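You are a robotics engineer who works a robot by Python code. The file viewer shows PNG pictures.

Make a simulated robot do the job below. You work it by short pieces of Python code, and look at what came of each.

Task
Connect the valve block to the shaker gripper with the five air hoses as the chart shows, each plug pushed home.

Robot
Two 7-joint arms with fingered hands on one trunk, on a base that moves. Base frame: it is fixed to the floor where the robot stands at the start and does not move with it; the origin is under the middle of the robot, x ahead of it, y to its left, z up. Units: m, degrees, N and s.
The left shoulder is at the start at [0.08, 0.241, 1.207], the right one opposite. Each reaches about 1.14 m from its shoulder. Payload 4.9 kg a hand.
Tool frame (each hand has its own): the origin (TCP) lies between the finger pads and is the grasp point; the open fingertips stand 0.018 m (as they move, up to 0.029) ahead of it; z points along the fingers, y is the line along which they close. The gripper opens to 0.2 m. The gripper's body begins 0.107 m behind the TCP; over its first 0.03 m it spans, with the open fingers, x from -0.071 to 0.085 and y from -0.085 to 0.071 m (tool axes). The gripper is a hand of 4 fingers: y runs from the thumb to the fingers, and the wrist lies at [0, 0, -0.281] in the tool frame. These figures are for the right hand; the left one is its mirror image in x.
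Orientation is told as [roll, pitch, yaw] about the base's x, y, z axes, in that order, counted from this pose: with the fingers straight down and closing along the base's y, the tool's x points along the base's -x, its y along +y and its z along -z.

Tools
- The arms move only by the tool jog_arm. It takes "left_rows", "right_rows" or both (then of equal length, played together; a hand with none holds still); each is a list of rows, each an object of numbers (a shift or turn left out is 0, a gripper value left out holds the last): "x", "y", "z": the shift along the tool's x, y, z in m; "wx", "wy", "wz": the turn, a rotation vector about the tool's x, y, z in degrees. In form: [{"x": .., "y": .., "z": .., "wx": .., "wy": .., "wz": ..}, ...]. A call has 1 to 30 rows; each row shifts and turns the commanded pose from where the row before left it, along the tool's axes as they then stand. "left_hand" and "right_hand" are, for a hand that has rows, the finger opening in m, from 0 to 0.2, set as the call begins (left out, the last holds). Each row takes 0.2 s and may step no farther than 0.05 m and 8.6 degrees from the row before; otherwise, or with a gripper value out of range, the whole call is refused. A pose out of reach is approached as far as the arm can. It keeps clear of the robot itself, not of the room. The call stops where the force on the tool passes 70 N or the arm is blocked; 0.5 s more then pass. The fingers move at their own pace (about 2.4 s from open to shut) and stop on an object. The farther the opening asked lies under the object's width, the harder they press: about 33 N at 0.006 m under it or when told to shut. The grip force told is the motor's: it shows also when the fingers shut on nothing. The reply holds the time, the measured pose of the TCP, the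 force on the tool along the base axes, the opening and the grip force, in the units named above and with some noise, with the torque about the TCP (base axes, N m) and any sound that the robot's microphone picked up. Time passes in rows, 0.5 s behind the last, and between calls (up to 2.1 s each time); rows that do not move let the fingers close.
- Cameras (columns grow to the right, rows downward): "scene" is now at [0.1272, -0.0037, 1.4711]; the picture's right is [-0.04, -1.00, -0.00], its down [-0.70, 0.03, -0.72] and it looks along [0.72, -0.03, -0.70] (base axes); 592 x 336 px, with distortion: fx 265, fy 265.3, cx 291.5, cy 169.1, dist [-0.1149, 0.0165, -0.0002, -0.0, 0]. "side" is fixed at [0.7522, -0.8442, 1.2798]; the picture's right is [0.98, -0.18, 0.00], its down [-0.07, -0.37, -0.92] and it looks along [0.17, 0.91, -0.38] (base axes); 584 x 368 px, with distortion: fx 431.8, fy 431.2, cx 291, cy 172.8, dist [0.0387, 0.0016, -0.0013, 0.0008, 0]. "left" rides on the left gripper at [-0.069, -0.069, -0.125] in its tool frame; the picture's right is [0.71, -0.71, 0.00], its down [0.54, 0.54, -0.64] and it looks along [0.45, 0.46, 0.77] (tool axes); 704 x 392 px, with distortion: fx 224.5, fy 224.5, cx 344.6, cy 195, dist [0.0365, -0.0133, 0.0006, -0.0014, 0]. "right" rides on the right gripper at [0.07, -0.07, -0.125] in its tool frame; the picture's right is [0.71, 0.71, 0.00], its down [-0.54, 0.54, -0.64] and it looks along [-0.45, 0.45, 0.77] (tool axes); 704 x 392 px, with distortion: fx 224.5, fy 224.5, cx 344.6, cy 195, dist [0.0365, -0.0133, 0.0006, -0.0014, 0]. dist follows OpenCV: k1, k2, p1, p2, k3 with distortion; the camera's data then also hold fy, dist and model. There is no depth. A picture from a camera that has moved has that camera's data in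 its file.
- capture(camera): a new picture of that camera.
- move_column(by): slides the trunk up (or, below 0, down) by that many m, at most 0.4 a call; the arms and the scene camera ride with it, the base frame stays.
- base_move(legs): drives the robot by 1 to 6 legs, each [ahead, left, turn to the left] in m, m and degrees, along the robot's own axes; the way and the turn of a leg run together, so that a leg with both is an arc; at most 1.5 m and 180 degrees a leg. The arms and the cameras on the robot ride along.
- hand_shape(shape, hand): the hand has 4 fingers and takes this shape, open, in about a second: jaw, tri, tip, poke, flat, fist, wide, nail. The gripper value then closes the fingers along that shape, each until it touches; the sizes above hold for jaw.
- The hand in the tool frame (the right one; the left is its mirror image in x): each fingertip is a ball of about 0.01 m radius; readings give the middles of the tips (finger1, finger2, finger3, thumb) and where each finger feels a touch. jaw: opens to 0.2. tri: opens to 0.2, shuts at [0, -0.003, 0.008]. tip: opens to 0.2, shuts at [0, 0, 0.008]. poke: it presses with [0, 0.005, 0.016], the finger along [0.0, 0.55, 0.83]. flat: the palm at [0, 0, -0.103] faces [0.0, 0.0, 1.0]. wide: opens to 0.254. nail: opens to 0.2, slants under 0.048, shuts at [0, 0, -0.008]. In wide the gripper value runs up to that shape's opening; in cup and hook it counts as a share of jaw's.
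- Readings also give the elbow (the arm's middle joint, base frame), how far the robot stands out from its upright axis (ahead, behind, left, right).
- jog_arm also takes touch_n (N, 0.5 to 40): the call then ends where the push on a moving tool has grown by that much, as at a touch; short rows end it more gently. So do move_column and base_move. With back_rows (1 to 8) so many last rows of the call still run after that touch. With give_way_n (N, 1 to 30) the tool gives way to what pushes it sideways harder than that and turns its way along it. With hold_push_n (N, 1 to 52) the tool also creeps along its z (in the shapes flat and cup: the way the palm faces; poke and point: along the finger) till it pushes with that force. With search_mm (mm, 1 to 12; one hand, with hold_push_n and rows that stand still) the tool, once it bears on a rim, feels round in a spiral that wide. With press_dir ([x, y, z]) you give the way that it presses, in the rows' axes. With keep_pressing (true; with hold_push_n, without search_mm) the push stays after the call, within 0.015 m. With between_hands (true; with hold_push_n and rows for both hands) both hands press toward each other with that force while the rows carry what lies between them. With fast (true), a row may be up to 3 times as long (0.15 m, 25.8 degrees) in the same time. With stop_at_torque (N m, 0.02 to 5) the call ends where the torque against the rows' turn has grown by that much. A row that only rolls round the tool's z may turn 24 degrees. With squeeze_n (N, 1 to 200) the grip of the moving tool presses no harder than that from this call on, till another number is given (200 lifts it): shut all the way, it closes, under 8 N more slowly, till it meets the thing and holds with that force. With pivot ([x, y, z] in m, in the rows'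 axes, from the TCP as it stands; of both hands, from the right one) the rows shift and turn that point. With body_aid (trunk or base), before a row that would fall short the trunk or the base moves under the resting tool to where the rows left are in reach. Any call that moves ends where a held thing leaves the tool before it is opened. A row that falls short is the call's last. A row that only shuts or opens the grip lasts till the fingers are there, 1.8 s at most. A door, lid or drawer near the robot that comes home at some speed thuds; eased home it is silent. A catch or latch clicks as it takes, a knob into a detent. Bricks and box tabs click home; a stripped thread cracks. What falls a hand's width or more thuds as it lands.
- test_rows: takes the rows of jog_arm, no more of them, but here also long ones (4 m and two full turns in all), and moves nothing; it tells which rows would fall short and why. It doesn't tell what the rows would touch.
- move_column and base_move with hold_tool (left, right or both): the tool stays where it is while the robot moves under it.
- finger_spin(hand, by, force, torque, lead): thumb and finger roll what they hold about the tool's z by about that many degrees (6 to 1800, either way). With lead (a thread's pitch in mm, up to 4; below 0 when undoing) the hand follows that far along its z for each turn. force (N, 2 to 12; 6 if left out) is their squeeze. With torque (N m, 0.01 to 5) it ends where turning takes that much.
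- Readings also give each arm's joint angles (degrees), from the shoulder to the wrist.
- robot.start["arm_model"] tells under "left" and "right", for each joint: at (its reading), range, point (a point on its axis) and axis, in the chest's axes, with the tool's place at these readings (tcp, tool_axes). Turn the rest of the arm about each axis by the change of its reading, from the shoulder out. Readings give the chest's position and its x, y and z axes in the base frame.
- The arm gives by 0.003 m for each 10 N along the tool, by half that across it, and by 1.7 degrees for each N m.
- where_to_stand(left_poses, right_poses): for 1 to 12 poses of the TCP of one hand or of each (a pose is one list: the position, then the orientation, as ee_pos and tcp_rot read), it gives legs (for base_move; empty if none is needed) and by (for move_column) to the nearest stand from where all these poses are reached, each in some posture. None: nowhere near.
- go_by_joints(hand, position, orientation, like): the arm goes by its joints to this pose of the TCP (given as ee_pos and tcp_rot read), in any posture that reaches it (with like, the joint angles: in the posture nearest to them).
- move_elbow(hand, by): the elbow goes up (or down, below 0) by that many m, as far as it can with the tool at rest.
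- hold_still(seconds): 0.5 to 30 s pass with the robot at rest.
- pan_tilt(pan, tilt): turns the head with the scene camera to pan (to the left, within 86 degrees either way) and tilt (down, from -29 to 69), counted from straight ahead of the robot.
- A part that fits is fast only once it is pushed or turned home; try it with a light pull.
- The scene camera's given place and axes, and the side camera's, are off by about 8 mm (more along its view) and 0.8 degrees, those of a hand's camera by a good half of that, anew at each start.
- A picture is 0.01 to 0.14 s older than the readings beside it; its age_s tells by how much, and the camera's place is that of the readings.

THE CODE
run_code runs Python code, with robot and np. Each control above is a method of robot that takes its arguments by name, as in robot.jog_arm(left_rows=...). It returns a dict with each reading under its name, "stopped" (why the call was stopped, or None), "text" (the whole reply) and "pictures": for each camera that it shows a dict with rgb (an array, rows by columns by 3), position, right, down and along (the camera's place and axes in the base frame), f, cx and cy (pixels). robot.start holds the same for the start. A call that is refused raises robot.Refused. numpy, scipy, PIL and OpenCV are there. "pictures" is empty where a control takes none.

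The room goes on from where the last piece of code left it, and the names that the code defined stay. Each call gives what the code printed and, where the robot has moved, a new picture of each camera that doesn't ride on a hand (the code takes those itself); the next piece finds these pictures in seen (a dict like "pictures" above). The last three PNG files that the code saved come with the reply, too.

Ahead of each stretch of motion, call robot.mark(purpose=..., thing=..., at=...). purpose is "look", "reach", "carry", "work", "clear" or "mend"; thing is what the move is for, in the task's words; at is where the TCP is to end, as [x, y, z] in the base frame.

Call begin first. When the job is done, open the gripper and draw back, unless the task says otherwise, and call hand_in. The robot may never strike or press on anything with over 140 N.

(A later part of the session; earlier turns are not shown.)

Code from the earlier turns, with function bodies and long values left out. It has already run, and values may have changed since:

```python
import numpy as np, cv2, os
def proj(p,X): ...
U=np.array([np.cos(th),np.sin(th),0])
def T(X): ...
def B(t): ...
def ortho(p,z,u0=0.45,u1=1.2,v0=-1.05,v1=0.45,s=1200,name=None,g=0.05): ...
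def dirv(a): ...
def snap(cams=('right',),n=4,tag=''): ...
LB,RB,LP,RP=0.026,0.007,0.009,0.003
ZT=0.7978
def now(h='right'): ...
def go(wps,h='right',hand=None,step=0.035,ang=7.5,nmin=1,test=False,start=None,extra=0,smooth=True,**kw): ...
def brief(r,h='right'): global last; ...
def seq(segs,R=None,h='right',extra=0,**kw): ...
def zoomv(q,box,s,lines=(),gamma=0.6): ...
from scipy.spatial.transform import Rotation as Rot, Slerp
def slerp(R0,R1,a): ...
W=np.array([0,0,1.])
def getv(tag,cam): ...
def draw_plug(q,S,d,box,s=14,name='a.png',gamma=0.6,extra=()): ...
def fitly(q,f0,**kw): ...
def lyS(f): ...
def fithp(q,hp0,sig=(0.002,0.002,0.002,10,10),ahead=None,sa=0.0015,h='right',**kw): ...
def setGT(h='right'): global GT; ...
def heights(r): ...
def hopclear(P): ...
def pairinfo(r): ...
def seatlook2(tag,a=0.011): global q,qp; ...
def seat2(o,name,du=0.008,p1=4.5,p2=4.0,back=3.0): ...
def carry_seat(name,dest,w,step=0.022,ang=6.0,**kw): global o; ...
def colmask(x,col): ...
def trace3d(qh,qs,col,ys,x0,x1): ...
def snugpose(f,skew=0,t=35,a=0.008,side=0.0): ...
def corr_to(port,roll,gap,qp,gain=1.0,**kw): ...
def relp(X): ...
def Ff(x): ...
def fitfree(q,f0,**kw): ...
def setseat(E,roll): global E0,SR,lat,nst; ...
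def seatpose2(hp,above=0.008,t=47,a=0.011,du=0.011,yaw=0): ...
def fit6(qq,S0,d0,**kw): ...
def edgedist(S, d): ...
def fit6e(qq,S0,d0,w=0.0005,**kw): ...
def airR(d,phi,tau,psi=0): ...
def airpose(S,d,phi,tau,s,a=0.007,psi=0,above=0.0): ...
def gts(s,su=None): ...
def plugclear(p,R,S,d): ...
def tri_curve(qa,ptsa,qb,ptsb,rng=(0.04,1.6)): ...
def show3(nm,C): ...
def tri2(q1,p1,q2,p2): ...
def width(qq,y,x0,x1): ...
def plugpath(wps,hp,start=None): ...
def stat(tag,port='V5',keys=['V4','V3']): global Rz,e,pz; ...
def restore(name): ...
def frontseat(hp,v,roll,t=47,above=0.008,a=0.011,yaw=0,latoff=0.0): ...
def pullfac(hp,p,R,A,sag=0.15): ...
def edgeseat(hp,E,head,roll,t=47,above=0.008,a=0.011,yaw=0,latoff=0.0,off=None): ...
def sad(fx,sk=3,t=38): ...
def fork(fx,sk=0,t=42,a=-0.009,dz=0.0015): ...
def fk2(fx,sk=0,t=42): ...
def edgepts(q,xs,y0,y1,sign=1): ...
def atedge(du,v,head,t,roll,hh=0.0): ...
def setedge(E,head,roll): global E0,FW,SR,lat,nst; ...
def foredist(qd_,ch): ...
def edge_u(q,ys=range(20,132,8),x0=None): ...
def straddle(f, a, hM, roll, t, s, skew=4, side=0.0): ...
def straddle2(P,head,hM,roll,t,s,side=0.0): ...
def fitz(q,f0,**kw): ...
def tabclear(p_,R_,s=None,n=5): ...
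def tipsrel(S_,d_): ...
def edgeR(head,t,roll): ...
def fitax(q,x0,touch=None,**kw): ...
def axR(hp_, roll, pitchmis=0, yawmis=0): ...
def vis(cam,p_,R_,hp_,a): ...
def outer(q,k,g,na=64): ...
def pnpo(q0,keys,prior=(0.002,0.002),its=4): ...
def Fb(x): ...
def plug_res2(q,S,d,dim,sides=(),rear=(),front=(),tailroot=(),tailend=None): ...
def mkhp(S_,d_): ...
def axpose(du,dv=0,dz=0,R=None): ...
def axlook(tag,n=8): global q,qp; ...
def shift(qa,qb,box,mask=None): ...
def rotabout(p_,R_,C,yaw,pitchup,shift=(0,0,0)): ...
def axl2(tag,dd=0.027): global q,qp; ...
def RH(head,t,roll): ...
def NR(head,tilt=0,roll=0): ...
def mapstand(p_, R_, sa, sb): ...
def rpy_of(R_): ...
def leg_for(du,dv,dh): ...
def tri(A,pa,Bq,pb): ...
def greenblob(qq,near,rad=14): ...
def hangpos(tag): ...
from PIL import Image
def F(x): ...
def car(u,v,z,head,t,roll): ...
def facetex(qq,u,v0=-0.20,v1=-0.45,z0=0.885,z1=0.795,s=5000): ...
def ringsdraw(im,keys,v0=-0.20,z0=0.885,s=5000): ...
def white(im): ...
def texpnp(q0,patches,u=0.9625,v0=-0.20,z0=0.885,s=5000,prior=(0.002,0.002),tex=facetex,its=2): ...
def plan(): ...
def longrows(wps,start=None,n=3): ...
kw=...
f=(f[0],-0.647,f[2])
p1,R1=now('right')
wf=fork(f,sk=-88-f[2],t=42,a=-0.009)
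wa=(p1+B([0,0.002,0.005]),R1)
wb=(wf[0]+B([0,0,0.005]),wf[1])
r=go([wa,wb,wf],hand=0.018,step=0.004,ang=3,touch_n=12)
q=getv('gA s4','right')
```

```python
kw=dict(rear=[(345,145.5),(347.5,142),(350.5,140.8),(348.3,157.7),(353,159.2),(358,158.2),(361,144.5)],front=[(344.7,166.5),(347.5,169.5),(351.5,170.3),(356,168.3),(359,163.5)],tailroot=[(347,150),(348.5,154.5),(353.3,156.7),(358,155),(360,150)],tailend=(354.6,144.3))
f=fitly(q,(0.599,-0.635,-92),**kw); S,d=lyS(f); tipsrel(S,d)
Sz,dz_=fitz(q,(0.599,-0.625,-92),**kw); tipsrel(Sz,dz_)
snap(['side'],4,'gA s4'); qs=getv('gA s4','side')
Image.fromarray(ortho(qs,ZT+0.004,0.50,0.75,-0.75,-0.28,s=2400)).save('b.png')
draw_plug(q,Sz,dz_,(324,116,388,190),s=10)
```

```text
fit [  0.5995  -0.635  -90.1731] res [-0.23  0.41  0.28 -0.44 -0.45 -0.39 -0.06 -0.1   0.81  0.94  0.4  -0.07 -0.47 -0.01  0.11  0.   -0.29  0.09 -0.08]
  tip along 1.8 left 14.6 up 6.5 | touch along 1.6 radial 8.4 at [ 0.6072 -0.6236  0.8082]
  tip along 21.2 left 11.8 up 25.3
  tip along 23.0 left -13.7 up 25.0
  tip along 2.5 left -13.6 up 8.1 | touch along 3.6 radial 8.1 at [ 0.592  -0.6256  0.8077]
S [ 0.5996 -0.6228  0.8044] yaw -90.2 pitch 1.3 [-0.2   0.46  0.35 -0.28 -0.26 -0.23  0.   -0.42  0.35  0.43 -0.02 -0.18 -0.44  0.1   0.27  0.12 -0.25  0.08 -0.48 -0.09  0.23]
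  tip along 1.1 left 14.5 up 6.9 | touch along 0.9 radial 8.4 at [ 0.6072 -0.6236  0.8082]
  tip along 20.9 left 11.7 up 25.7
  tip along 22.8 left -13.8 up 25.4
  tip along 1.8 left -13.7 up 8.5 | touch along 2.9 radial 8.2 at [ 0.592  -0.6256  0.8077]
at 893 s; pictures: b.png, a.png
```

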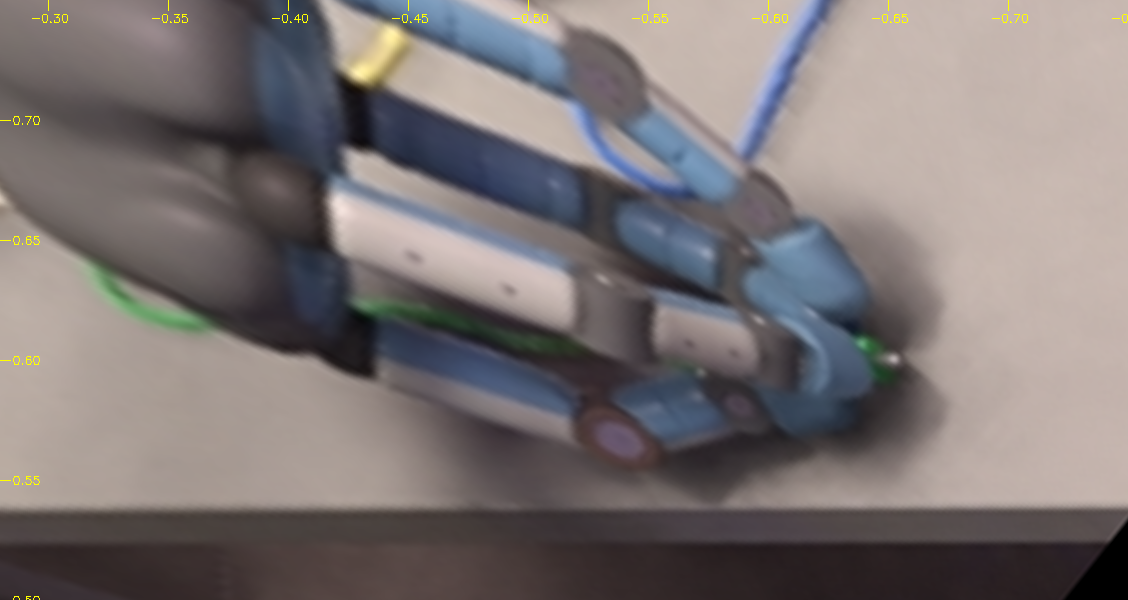

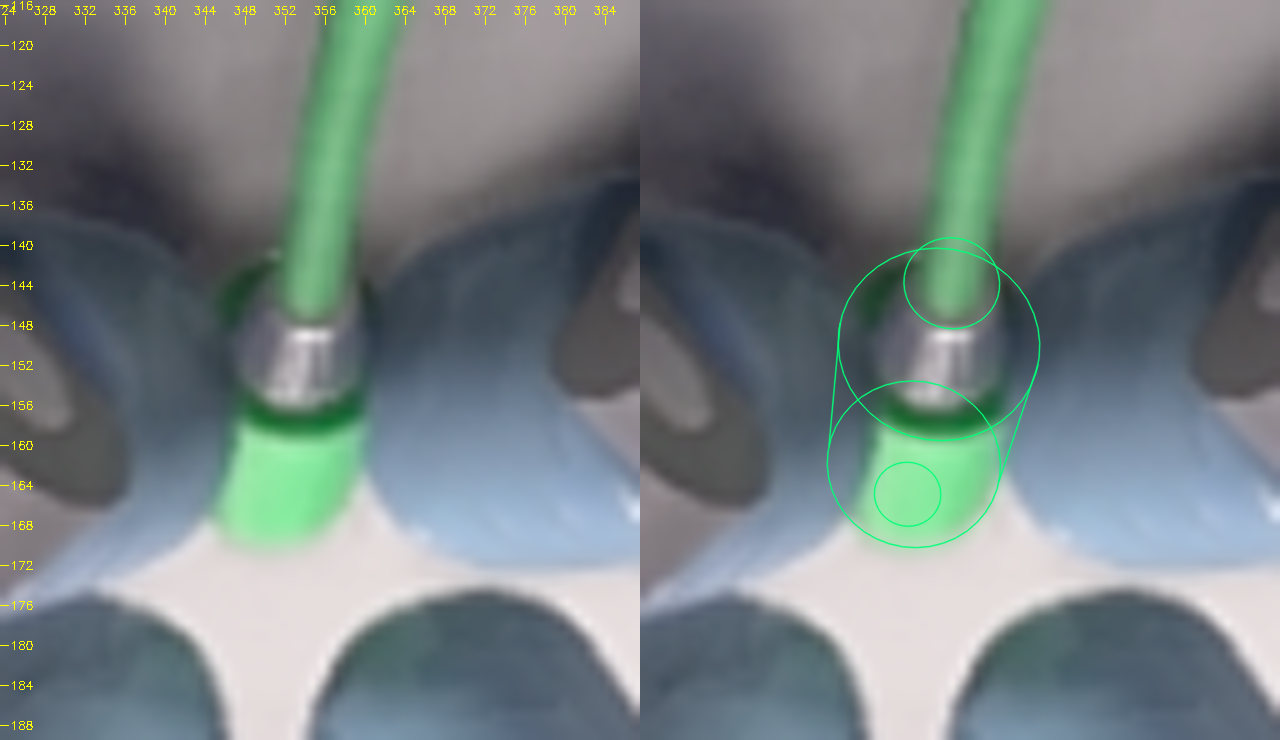

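```python
r=seq([((-1,0,2.6),1),((-25,0,0),5,(0,0,7))],touch_n=12); pairinfo(r)
snap(['right'],4,'gA s5'); q=getv('gA s5','right'); setGT()
Image.fromarray(zoomv(q,(316,110,396,190),12)).save('a.png')
```

```text
t 894.3 T [ 0.5749 -0.6306  0.8283] [32.4, -28.0, -106.2] F [ 0.9 -0.2  3.3] M [-0.01  0.05 -0.01] open 0.0181 grip 0.1 stop None heard None
   touch [[15.8, -6.2, 11.0], None, None, [6.4, -16.9, 14.5]] tips [[19.6, -0.5, 7.9], [-0.8, 17.6, 7.6], [-19.2, -0.1, 8.4], [-0.5, -19.9, 8.7]]
   > stops so far: 1
[[-14.2, 13.5, -7.9], [13.0, 11.9, -7.6], [13.5, -13.6, -8.4], [-13.7, -14.4, -8.7]] [[-15.6, 6.8, -11.0], None, None, [-16.5, -7.4, -14.5]] pair 27.9
at 894 s; pictures: scene, side, a.png
```

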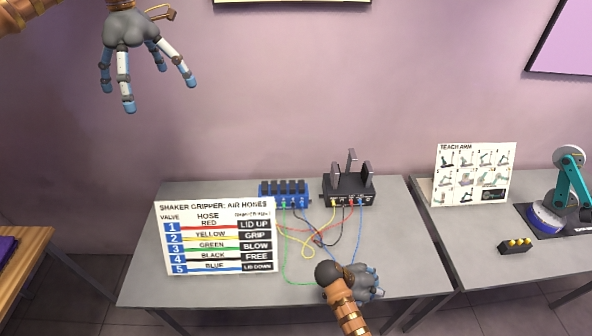

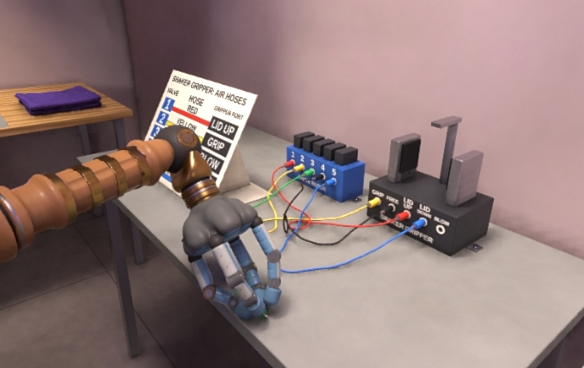

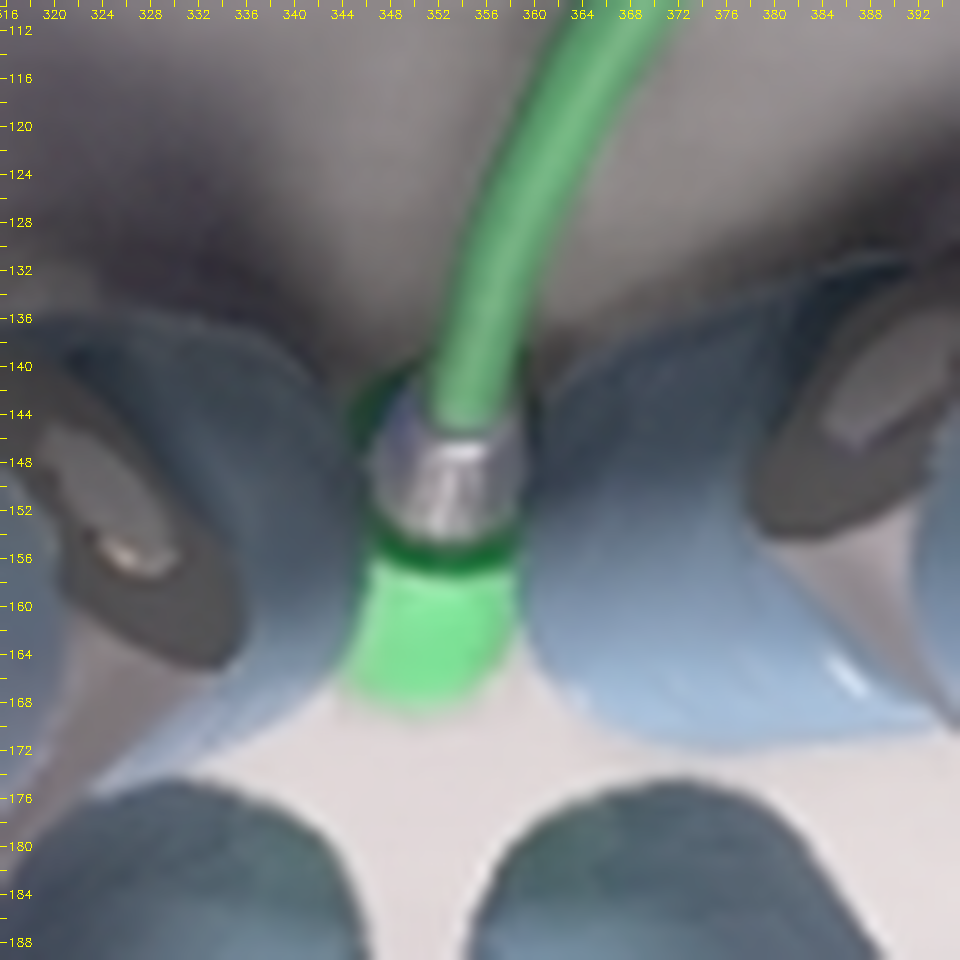

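```python
kw=dict(rear=[(344.3,144),(346.8,140.5),(350,139.2),(347.5,156),(352.3,157.5),(357.3,156.5),(360.2,142.8)],front=[(343.7,165),(346.5,168),(350.5,168.8),(355,166.8),(358,162)],tailroot=[(346.3,148.5),(347.8,153),(352.5,155),(357.2,153.3),(359.3,148.3)],tailend=(354,142.5))
f=fitly(q,(0.574,-0.635,-84),**kw); S,d=lyS(f); tipsrel(S,d); print(T(S),edge_u(q))
du=(0.5525-T(S)[0])*1000; print(du)
r=seq([((du+1.0,0,0.2),5,(0,0,6))],touch_n=12); pairinfo(r)
snap(['right'],4,'gA s6'); q=getv('gA s6','right'); setGT(); print(edge_u(q))
Image.fromarray(zoomv(q,(316,110,396,190),12)).save('a.png')
```

```text
fit [  0.5744  -0.6358 -84.1671] res [-0.42  0.17  0.08 -0.48 -0.56 -0.51 -0.16 -0.18  0.7   0.81  0.28 -0.15 -0.52  0.07  0.03 -0.15 -0.34  0.15 -0.08]
  tip along 2.1 left 13.2 up 7.7 | touch along 3.5 radial 8.0 at [ 0.58   -0.6257  0.8093]
  tip along 22.3 left 12.6 up 26.1
  tip along 24.5 left -12.9 up 25.7
  tip along 4.4 left -14.6 up 7.4 | touch along 5.9 radial 7.6 at [ 0.5662 -0.6295  0.806 ]
[ 0.5731 -0.6229  0.8048] [0.5443 0.5443 0.5443 0.5443 0.5443 0.5443 0.5443 0.5443 0.5443 0.5443 0.5455 0.5424 0.5422 0.5421]
-20.5920380170056
t 895.8 T [ 0.5542 -0.6312  0.827 ] [32.2, -28.2, -100.1] F [0.8 0.2 4.8] M [-0.05  0.01  0.  ] open 0.019 grip 0.1 stop None heard None
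   touch [[14.3, -6.0, 9.7], None, None, [6.1, -17.2, 12.3]] tips [[19.6, -0.5, 7.9], [-0.8, 17.6, 7.6], [-19.2, -0.1, 8.4], [-0.5, -19.3, 8.7]]
   > stops so far: 1
[[-14.2, 13.5, -7.9], [13.0, 11.9, -7.6], [13.5, -13.6, -8.4], [-13.3, -14.0, -8.7]] [[-14.4, 5.9, -9.7], None, None, [-16.5, -7.8, -12.3]] pair 27.5
[0.5263 0.527  0.5278 0.5289 0.5294 0.5303 0.534  0.5342 0.5339 0.5341 0.5388 0.5435 0.5435 0.5434]
at 896 s; pictures: scene, side, a.png
```

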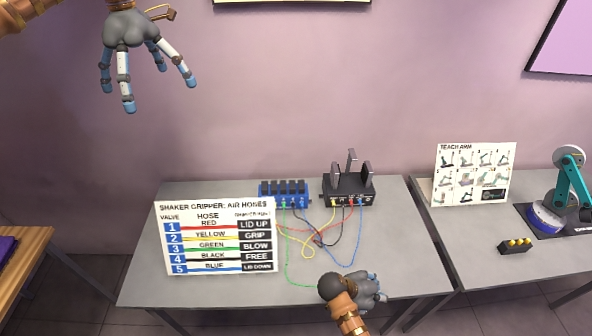

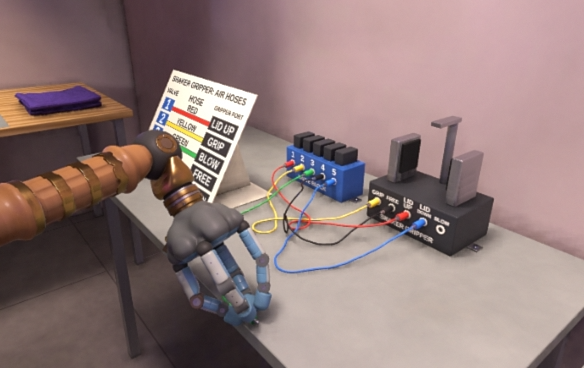

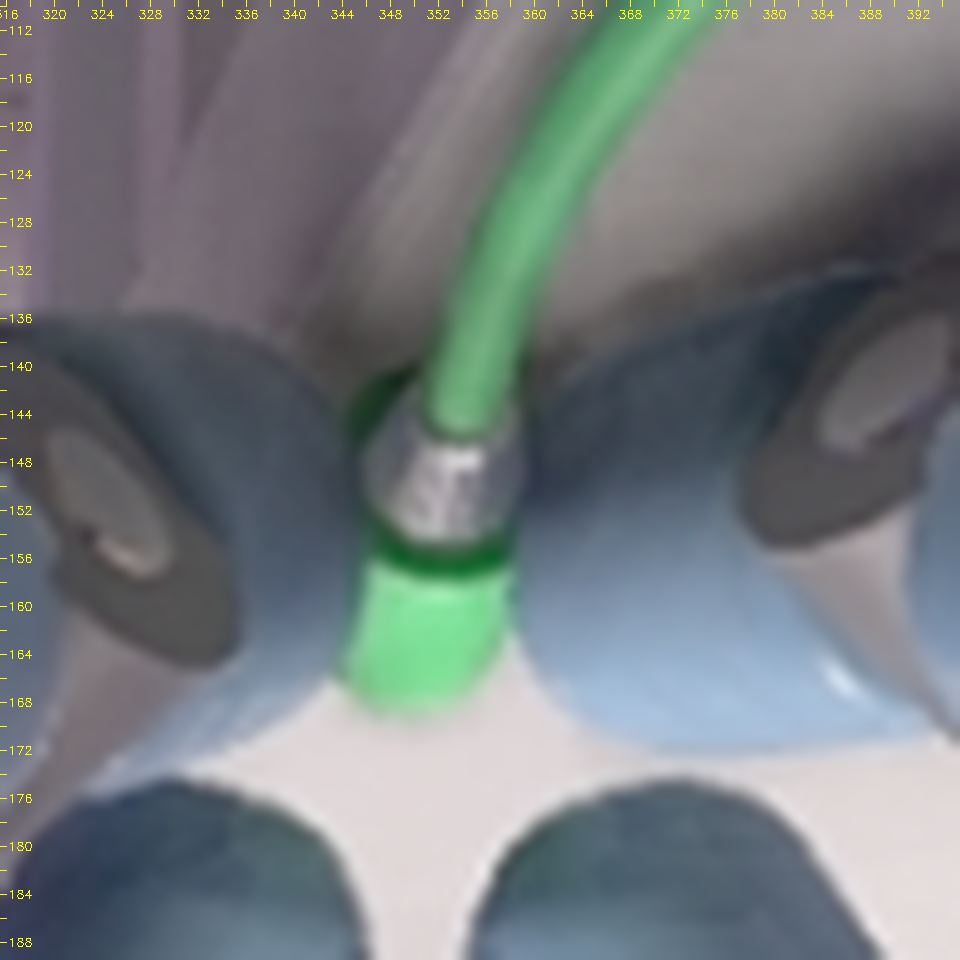

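```python
kw=dict(rear=[(344.2,144.3),(346.7,140.8),(350,139.4),(347.3,156.2),(352.1,157.7),(357,156.7),(360,143)],front=[(343.5,165.2),(346.3,168.2),(350.2,169),(354.7,167),(357.7,162)],tailroot=[(346,148.7),(347.5,153.2),(352.2,155.2),(357,153.5),(359.1,148.5)],tailend=(353.9,142.8))
f=fitly(q,(0.553,-0.635,-78),**kw); S,d=lyS(f); tipsrel(S,d); print(T(S))
UE=0.5438
Pk=S+0.0045*d-0.0004*W
for ro,t_,hM in [(8,45,0.0065),(12,47,0.005),(18,49,0.003),(21,49,0.002)]:
    w_=straddle2(Pk-0.001*U,-85,hM,ro,t_,0.028); print(ro,tabclear(*w_,0.0252,5))
robot.mark(purpose='reach',thing='second green hose plug',at=w_[0].tolist())
w1=straddle2(Pk-0.0005*U,-83,0.0075,6,45,0.028); w2=straddle2(Pk-0.001*U,-86,0.0055,12,47,0.028)
r=go([w1,w2],hand=0.028,step=0.002,ang=2.5,touch_n=10); pairinfo(r)
snap(['right'],4,'gA e1'); q=getv('gA e1','right'); setGT(); print(edge_u(q))
Image.fromarray(zoomv(q,(316,110,396,190),12)).save('a.png')
```

```text
fit [  0.5555  -0.6364 -78.3472] res [-0.56  0.02  0.03 -0.53 -0.64 -0.63 -0.18 -0.27  0.64  0.79  0.25 -0.23 -0.42  0.11 -0.03 -0.22 -0.38  0.13 -0.13]
  tip along 2.6 left 13.4 up 7.3 | touch along 4.1 radial 8.3 at [ 0.5595 -0.6265  0.8107]
  tip along 22.7 left 12.9 up 25.7
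  tip along 25.0 left -12.5 up 25.5
  tip along 5.3 left -14.0 up 7.4 | touch along 5.0 radial 8.2 at [ 0.5462 -0.6302  0.8074]
[ 0.5529 -0.6237  0.8048]
8 [('LL2', -0.3), ('LL1', 5.3), ('LR2', 6.4), ('LR1', 18.0), ('LL0', 22.4)]
12 [('LL2', -0.2), ('LL1', 5.3), ('LR2', 5.4), ('LR1', 16.7), ('LL0', 22.1)]
18 [('LL2', 0.2), ('LR2', 3.8), ('LL1', 6.1), ('LR1', 15.1), ('cam', 16.3)]
21 [('LL2', 0.6), ('LR2', 2.8), ('LL1', 6.9), ('LR1', 14.1), ('cam', 15.4)]
t 899.7 stop None | T [ 0.5484 -0.6333  0.8245] rpy [44.2, -20.8, -116.1] F [ 0.3 -0.5  0.9] M [-0.02 -0.01 -0.03] open 0.0273 grip 0.5 q [-19.9, -13.2, -1.7, 101.8, -48.2, -93.5, 66.7] elb [ 0.11 -0.59  1.07] {'right_touch': [[0.017, -0.0071, 0.0081], None, None, [0.0069, -0.0188, 0.0118]], "right joints allow a turn about the tool's z of": [110.0, -240.0], 'stops so far': 1}
 settled [ 0.548  -0.6354  0.8246] err [-0.5 -1.7 -1.8] [ 0.19 -0.08  0.39]
[[-15.8, 16.1, -6.7], [15.4, 14.0, -6.4], [15.3, -15.9, -7.0], [-15.1, -15.4, -8.1]] [[-17.0, 7.0, -8.1], None, None, [-18.2, -8.4, -11.8]] pair 31.5
[0.5373 0.5367 0.5396 0.5396 0.5405 0.5384 0.542  0.5421 0.5432 0.5432 0.5448 0.5433 0.5433 0.5444]
at 900 s; pictures: scene, side, a.png
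```

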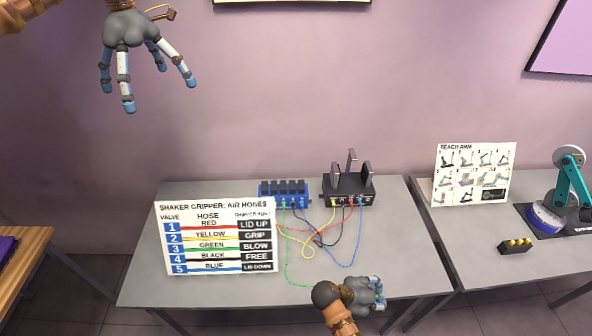

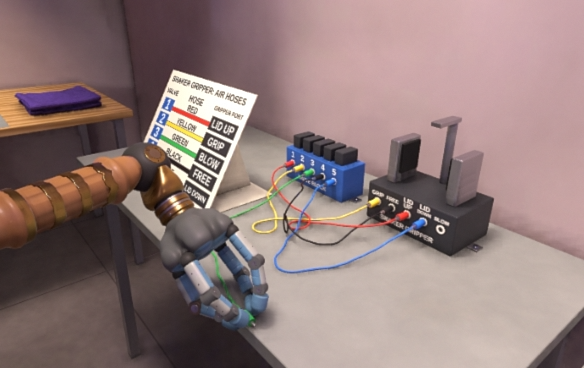

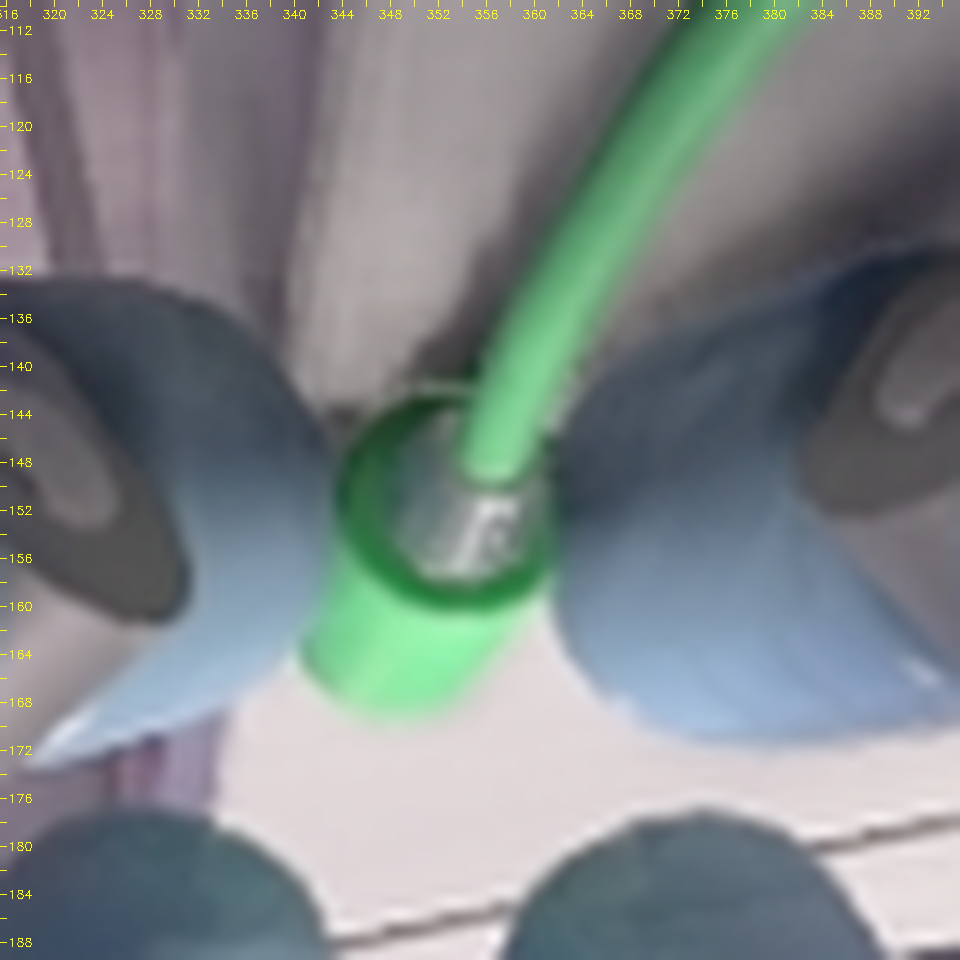

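```python
kw=dict(rear=[(343.4,151),(345,156),(349,159.7),(354,160.8),(359,159),(362.2,155),(345.3,145.3),(349.5,142.3),(353,141.7)],front=[(340.2,164),(343,167.8),(348,169.3),(352.5,168.2)],sides=[(356.5,164),(341.8,158.5)],tailroot=[(347.6,151),(349,155.5),(353.5,158),(358,156.7)],tailend=(357,146.3))
f=fitly(q,(0.553,-0.637,-90),**kw); S,d=lyS(f); tipsrel(S,d); print(T(S))
Sz,dz_=fitz(q,(0.553,-0.625,-90),**kw); tipsrel(Sz,dz_)
hp=fithp(q,np.array([-0.022,0,-0.005,-5,-46]),sig=(0.004,0.004,0.004,15,10),**kw)
draw_plug(q,Sz,dz_,(324,116,388,190),s=10,extra=[np.array(proj(q,np.array([B([UE,v_,ZT]) for v_ in np.linspace(-0.55,-0.9,30)]))).reshape(-1,2)])
print(tabclear(*now('right'),None))
```

```text
fit [  0.5519  -0.6373 -92.358 ] res [-0.71 -2.04  0.26  0.01 -0.26 -0.58 -0.97 -1.08  0.12 -0.24 -0.45  0.68  0.86  0.36 -0.05 -0.78 -0.37 -0.15 -0.28 -0.38  0.05]
  tip along 3.1 left 14.2 up 7.5 | touch along 4.3 radial 6.9 at [ 0.5581 -0.6288  0.8085]
  tip along 24.9 left 9.9 up 29.5
  tip along 28.7 left -19.0 up 22.8
  tip along 8.2 left -16.1 up 0.4 | touch along 7.9 radial 8.7 at [ 0.5439 -0.6319  0.802 ]
[ 0.5524 -0.6243  0.8048]
S [ 0.5535 -0.6317  0.803 ] yaw -93.3 pitch 2.2 [-0.51 -1.55  0.5   0.3   0.16 -0.05 -0.35 -0.38  0.45  0.28  0.21  0.46  0.4  -0.14 -0.34 -0.69 -0.18  0.21  0.2  -0.66 -0.3  -0.46  0.38]
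  tip along -4.0 left 12.8 up 9.3 | touch along -2.9 radial 7.2 at [ 0.5581 -0.6288  0.8085]
  tip along 18.6 left 8.8 up 31.3
  tip along 22.7 left -20.0 up 24.6
  tip along 1.3 left -17.4 up 2.2 | touch along 0.7 radial 9.6 at [ 0.5439 -0.6319  0.802 ]
hp [-18.5   1.2 -13.2  -9.6 -42.5] sd [1.  0.1 1.7 0.6 0.6] | pinch ahead of shoulder -1.6, axis below tip line 6.3 | world yaw -93.4 pitch 2.3 rms 0.50
[('LR2', 0.4), ('LL2', 4.2), ('LL1', 8.1), ('LR1', 11.2), ('UR2', 21.6)]
at 900 s; pictures: a.png
```

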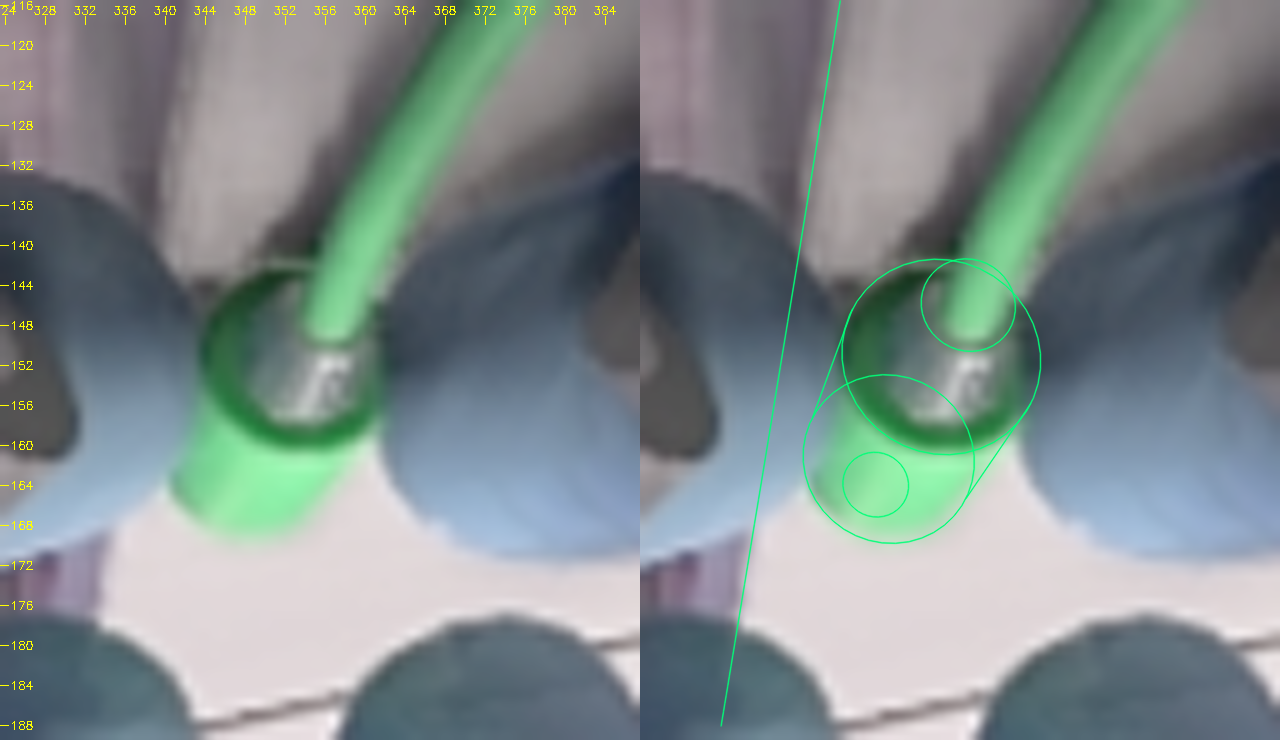

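```python
snap(['side'],8,'gA e1'); qs=getv('gA e1','side')
c=proj(qs,S+0.02*d)[0]; print(c); bx=(int(c[0])-20,int(c[1])-20,int(c[0])+20,int(c[1])+20)
def outl(qq,S_,d_):
    e1=np.cross(d_,[0.1,0.2,1.]); e1/=np.linalg.norm(e1); e2=np.cross(d_,e1); th=np.linspace(0,2*np.pi,41)
    return [np.array(proj(qq,S_+a*d_+r_*(np.cos(th)[:,None]*e1+np.sin(th)[:,None]*e2))).reshape(-1,2) for a,r_ in [(LB,0.0066),(LB+LP,0.0028)]]
Sz2=B([T(Sz)[0],T(Sz)[1],ZT+RB])
qs0=getv('V3 done','side'); S00,d00=lyS((0.5944,-0.6469,-85.5)); c0=proj(qs0,S00+0.02*d00)[0]; bx0=(int(c0[0])-20,int(c0[1])-20,int(c0[0])+20,int(c0[1])+20)
Image.fromarray(np.hstack([zoomv(qs,bx,12,outl(qs,S,d)),zoomv(qs,bx,12,outl(qs,Sz2,dirv(-93.3))),zoomv(qs0,bx0,12,outl(qs0,S00,d00))])).save('a.png')
```

```text
[249.2143 317.955 ]
at 900 s; pictures: a.png
```

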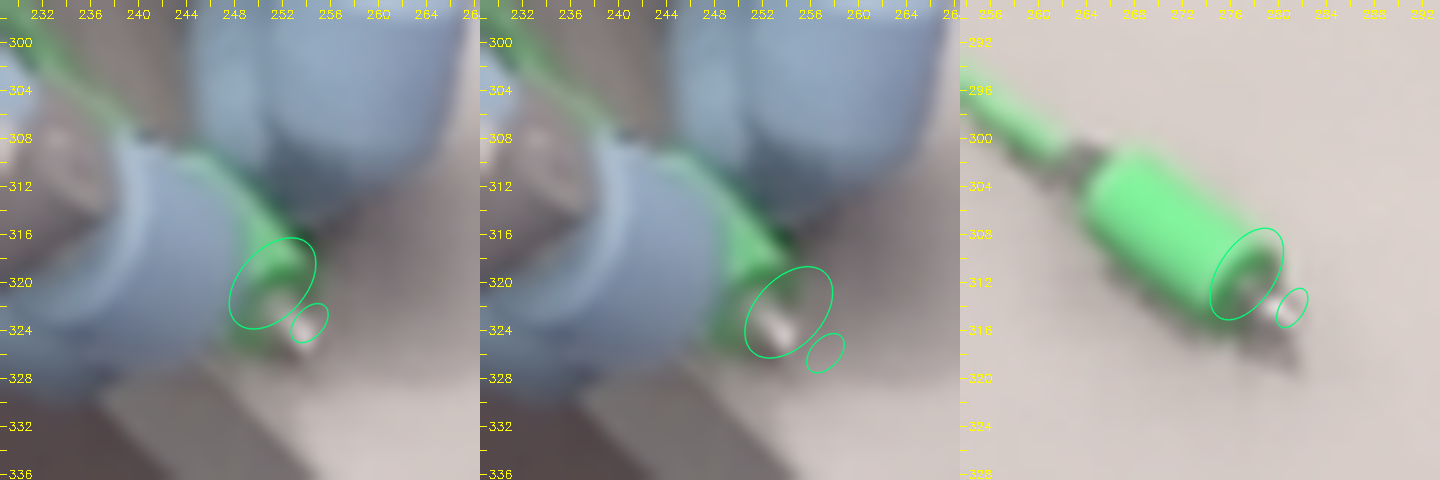

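```python
p1,R1=now('right')
w3=straddle2(B([0.5485,-0.6318,ZT+0.0066]),-92,0.0035,18,49,0.028); print(np.round(T(w3[0]-p1)*1000,1),tabclear(*w3,0.0252,5))
wm=((p1+w3[0])/2+B([-0.0007,0,0.0005]),slerp(R1,w3[1],0.45))
r=go([wm,w3],step=0.002,ang=2,touch_n=8); pairinfo(r)
snap(['right','side'],5,'gA e2'); q=getv('gA e2','right'); qs=getv('gA e2','side'); setGT(); print(edge_u(q))
Image.fromarray(zoomv(q,(324,120,388,190),14)).save('a.png')
```

```text
[-6.  -0.8 -0.5] [('LL2', 0.7), ('LL1', 6.6), ('LR2', 7.7), ('cam', 13.9), ('LR1', 16.8)]
t 901.4 stop None | T [ 0.5419 -0.6341  0.822 ] rpy [49.3, -17.2, -124.8] F [ 0.3 -0.4  0.8] M [ 0.02 -0.03 -0.02] open 0.0258 grip 0.9 q [-19.6, -12.2, -3.4, 98.7, -51.4, -95.9, 77.3] elb [ 0.12 -0.58  1.06] {'right_touch': [[0.016, -0.006, 0.0067], None, None, [0.0058, -0.0163, 0.0075]], "right joints allow a turn about the tool's z of": [90.0, -250.0], 'stops so far': 1}
 settled [ 0.5396 -0.6349  0.8229] err [-2.4  1.3 -1.2] [-0.07  0.28 -0.26]
[[-15.8, 16.1, -6.7], [15.4, 14.8, -7.8], [14.1, -14.1, -7.8], [-15.9, -16.6, -8.4]] [[-15.6, 7.1, -6.7], None, None, [-15.6, -7.4, -7.5]] pair 32.7
[0.5453 0.5449 0.5452 0.546  0.5443 0.5445 0.5444 0.5444 0.5443 0.5432 0.5431 0.5431 0.5423 0.5421]
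at 901 s; pictures: scene, side, a.png
```

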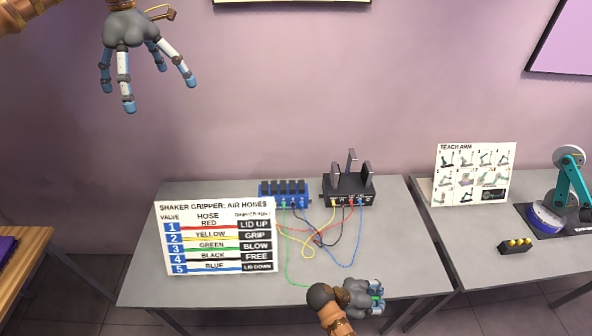

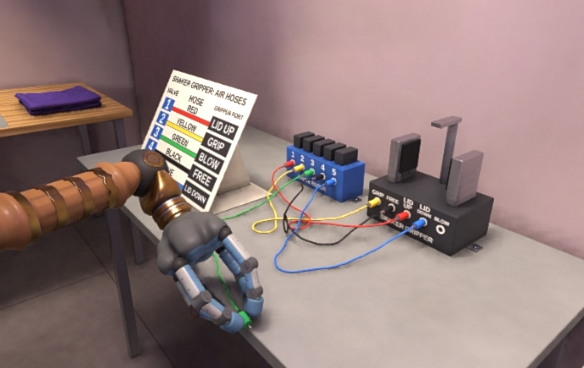

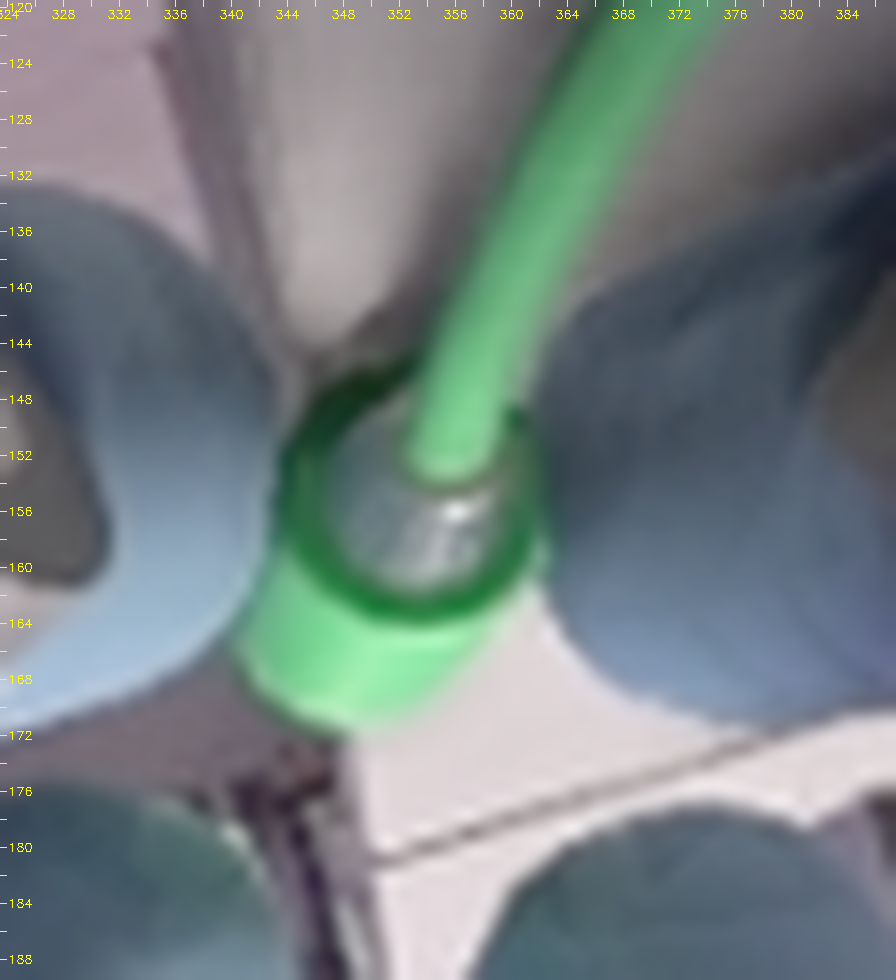

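```python
kw=dict(rear=[(343,154.5),(344.5,159.5),(348.5,163.3),(353.3,164.4),(358.5,162.6),(361.8,158.5),(345,148.5),(349,145.4),(352.5,144.6)],front=[(340,165.5),(343,170),(348.5,172.2),(353,171)],sides=[(357,167),(341.5,160.5)],tailroot=[(346.7,155),(348.3,159.3),(353,161.7),(357.5,160.3)],tailend=(355.7,150.5))
f=fitly(q,(0.547,-0.637,-97),**kw); S,d=lyS(f); tipsrel(S,d); print(T(S))
Sz,dz_=fitz(q,(0.548,-0.625,-97),**kw); tipsrel(Sz,dz_)
hp=fithp(q,np.array([-0.022,0,-0.005,-5,-46]),sig=(0.004,0.004,0.004,15,10),**kw)
draw_plug(q,Sz,dz_,(324,116,388,190),s=10,extra=[np.array(proj(q,np.array([B([UE,v_,ZT]) for v_ in np.linspace(-0.55,-0.9,30)]))).reshape(-1,2)])
c=proj(qs,S+0.02*d)[0]; bx=(int(c[0])-20,int(c[1])-20,int(c[0])+20,int(c[1])+20)
Image.fromarray(np.hstack([zoomv(qs,bx,14,outl(qs,S,d)),zoomv(qs,bx,14,outl(qs,Sz,dz_))])).save('b.png')
print(tabclear(*now('right'),None))
```

```text
fit [  0.5444  -0.6419 -98.4706] res [ 0.55 -1.72  0.21 -0.05 -0.24 -0.45 -0.67 -0.61  0.32  0.38  0.43  0.7   1.07  1.37  1.14 -0.4  -0.17 -0.02 -0.06 -0.08  0.41]
  tip along -0.6 left 13.7 up 7.5 | touch along 0.5 radial 7.1 at [ 0.5514 -0.6303  0.8097]
  tip along 21.4 left 8.0 up 28.9
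  tip along 23.5 left -19.2 up 19.1
  tip along 3.9 left -16.7 up -3.6 | touch along 2.5 radial 8.3 at [ 0.5378 -0.6303  0.8047]
[ 0.5464 -0.629   0.8048]
S [ 0.5464 -0.6297  0.8045] yaw -99.0 pitch 2.8 [-0.14 -1.    0.16  0.04  0.   -0.13 -0.39 -0.44  0.22  0.34  0.45  0.47  0.19  0.12 -0.06 -0.45 -0.02  0.28  0.22 -0.3  -0.57 -0.07  0.48]
  tip along -1.0 left 13.6 up 7.7 | touch along -0.0 radial 7.2 at [ 0.5514 -0.6303  0.8097]
  tip along 22.0 left 8.0 up 29.1
  tip along 23.9 left -19.1 up 19.4
  tip along 3.2 left -16.8 up -3.4 | touch along 1.9 radial 8.4 at [ 0.5378 -0.6303  0.8047]
hp [-18.3   0.7  -8.6  -7.7 -44. ] sd [1.  0.1 1.6 0.6 0.5] | pinch ahead of shoulder 1.1, axis below tip line 2.5 | world yaw -99.0 pitch 2.9 rms 0.36
[('LL2', 4.2), ('LR2', 4.6), ('LL1', 8.4), ('cam', 12.5), ('LR1', 14.4)]
at 901 s; pictures: a.png, b.png
```

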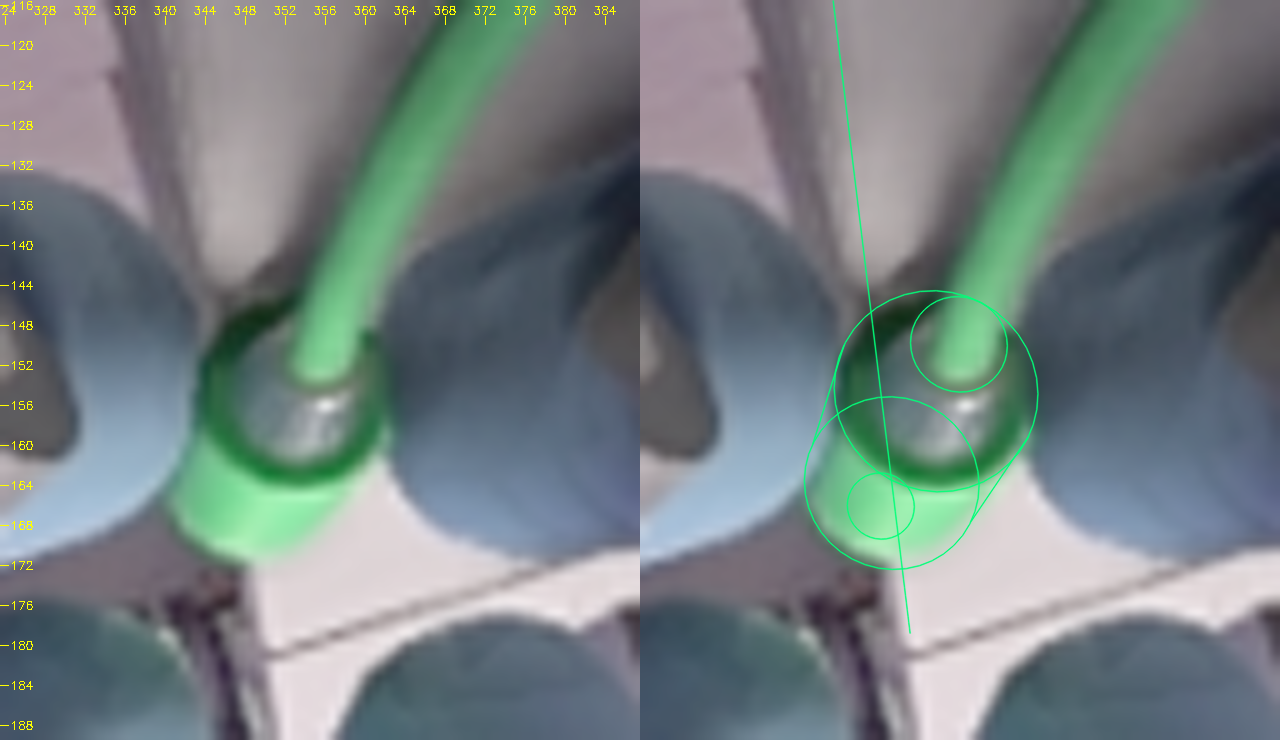

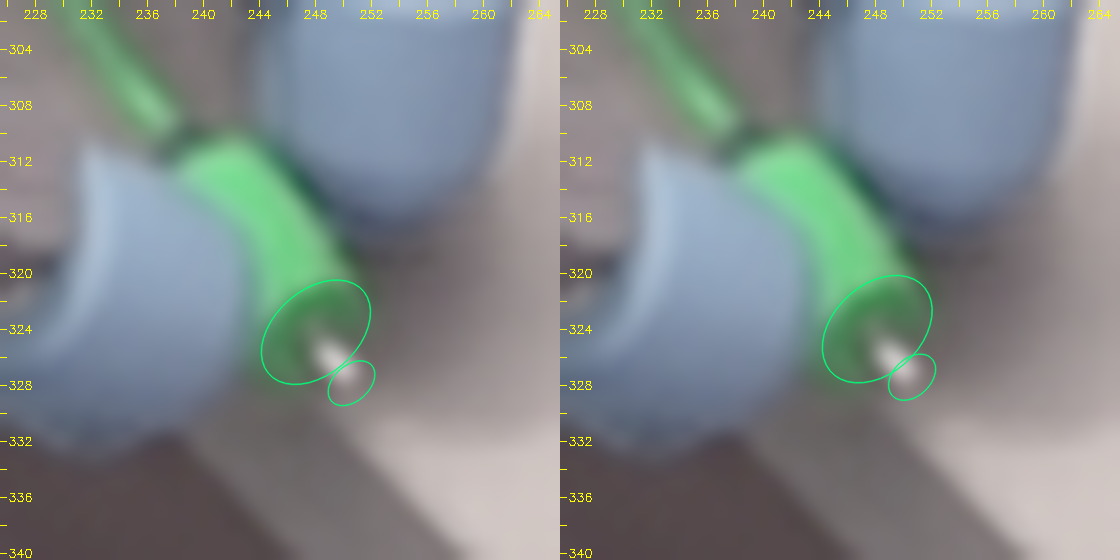

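```python
p1,R1=now('right'); tp=np.array(last['right_fingertips']); Mw=p1+R1@(tp[0]+tp[3])/2
Rz=Rot.from_rotvec(W*np.radians(3)).as_matrix(); dT=T(Mw+Rz@(p1-Mw)+B([0.0026,0,0.0004])-p1)*1000
r=seq([(tuple(dT),2,(0,0,3))],touch_n=8); pairinfo(r)
lf=np.array([-np.sin(np.radians(-92)),np.cos(np.radians(-92)),0])
r=seq([((0,0,0),1),((-1.0,-5.0,-0.3),3,tuple(-1.5*lf+np.array([0,0,-3])))],right_hand=0.0315,touch_n=8); pairinfo(r)
snap(['right','side'],5,'gA e3'); q=getv('gA e3','right'); qs=getv('gA e3','side'); setGT(); print(edge_u(q))
Image.fromarray(zoomv(q,(324,120,388,190),14)).save('a.png')
```

```text
t 902.2 T [ 0.5453 -0.635   0.8233] [49.4, -17.1, -121.9] F [-0.2  0.2  0. ] M [ 0.03 -0.01  0.02] open 0.0251 grip 0.8 stop None heard None
   touch [[16.4, -5.7, 6.6], None, None, [6.3, -15.8, 9.2]] tips [[21.5, 0.6, 8.0], [-0.4, 21.4, 7.8], [-19.9, 0.0, 7.8], [-0.5, -23.0, 8.4]]
   > stops so far: 1
[[-14.8, 15.6, -8.0], [15.4, 14.8, -7.8], [14.1, -14.1, -7.8], [-15.9, -16.6, -8.4]] [[-15.6, 7.6, -6.6], None, None, [-15.6, -6.7, -9.2]] pair 32.3
t 904.2 T [ 0.5444 -0.6396  0.8243] [50.8, -17.9, -124.8] F [-0.3 -0.1  1.3] M [0.01 0.02 0.01] open 0.0324 grip 0.2 stop None heard None
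   touch [[22.4, -5.6, 18.9], None, None, None] tips [[25.2, -0.1, 6.9], [0.1, 25.0, 8.0], [-25.1, 0.1, 7.9], [0.0, -26.5, 8.5]]
   > stops so far: 1
[[-17.9, 17.7, -6.9], [17.6, 17.7, -8.0], [17.8, -17.7, -7.9], [-18.7, -18.7, -8.5]] [[-19.8, 11.9, -18.9], None, None, None] pair 36.5
[0.5467 0.5467 0.5478 0.5477 0.5482 0.5469 0.5455 0.5454 0.5454 0.5444 0.5446 0.5454 0.5447 0.5452]
at 904 s; pictures: scene, side, a.png
```

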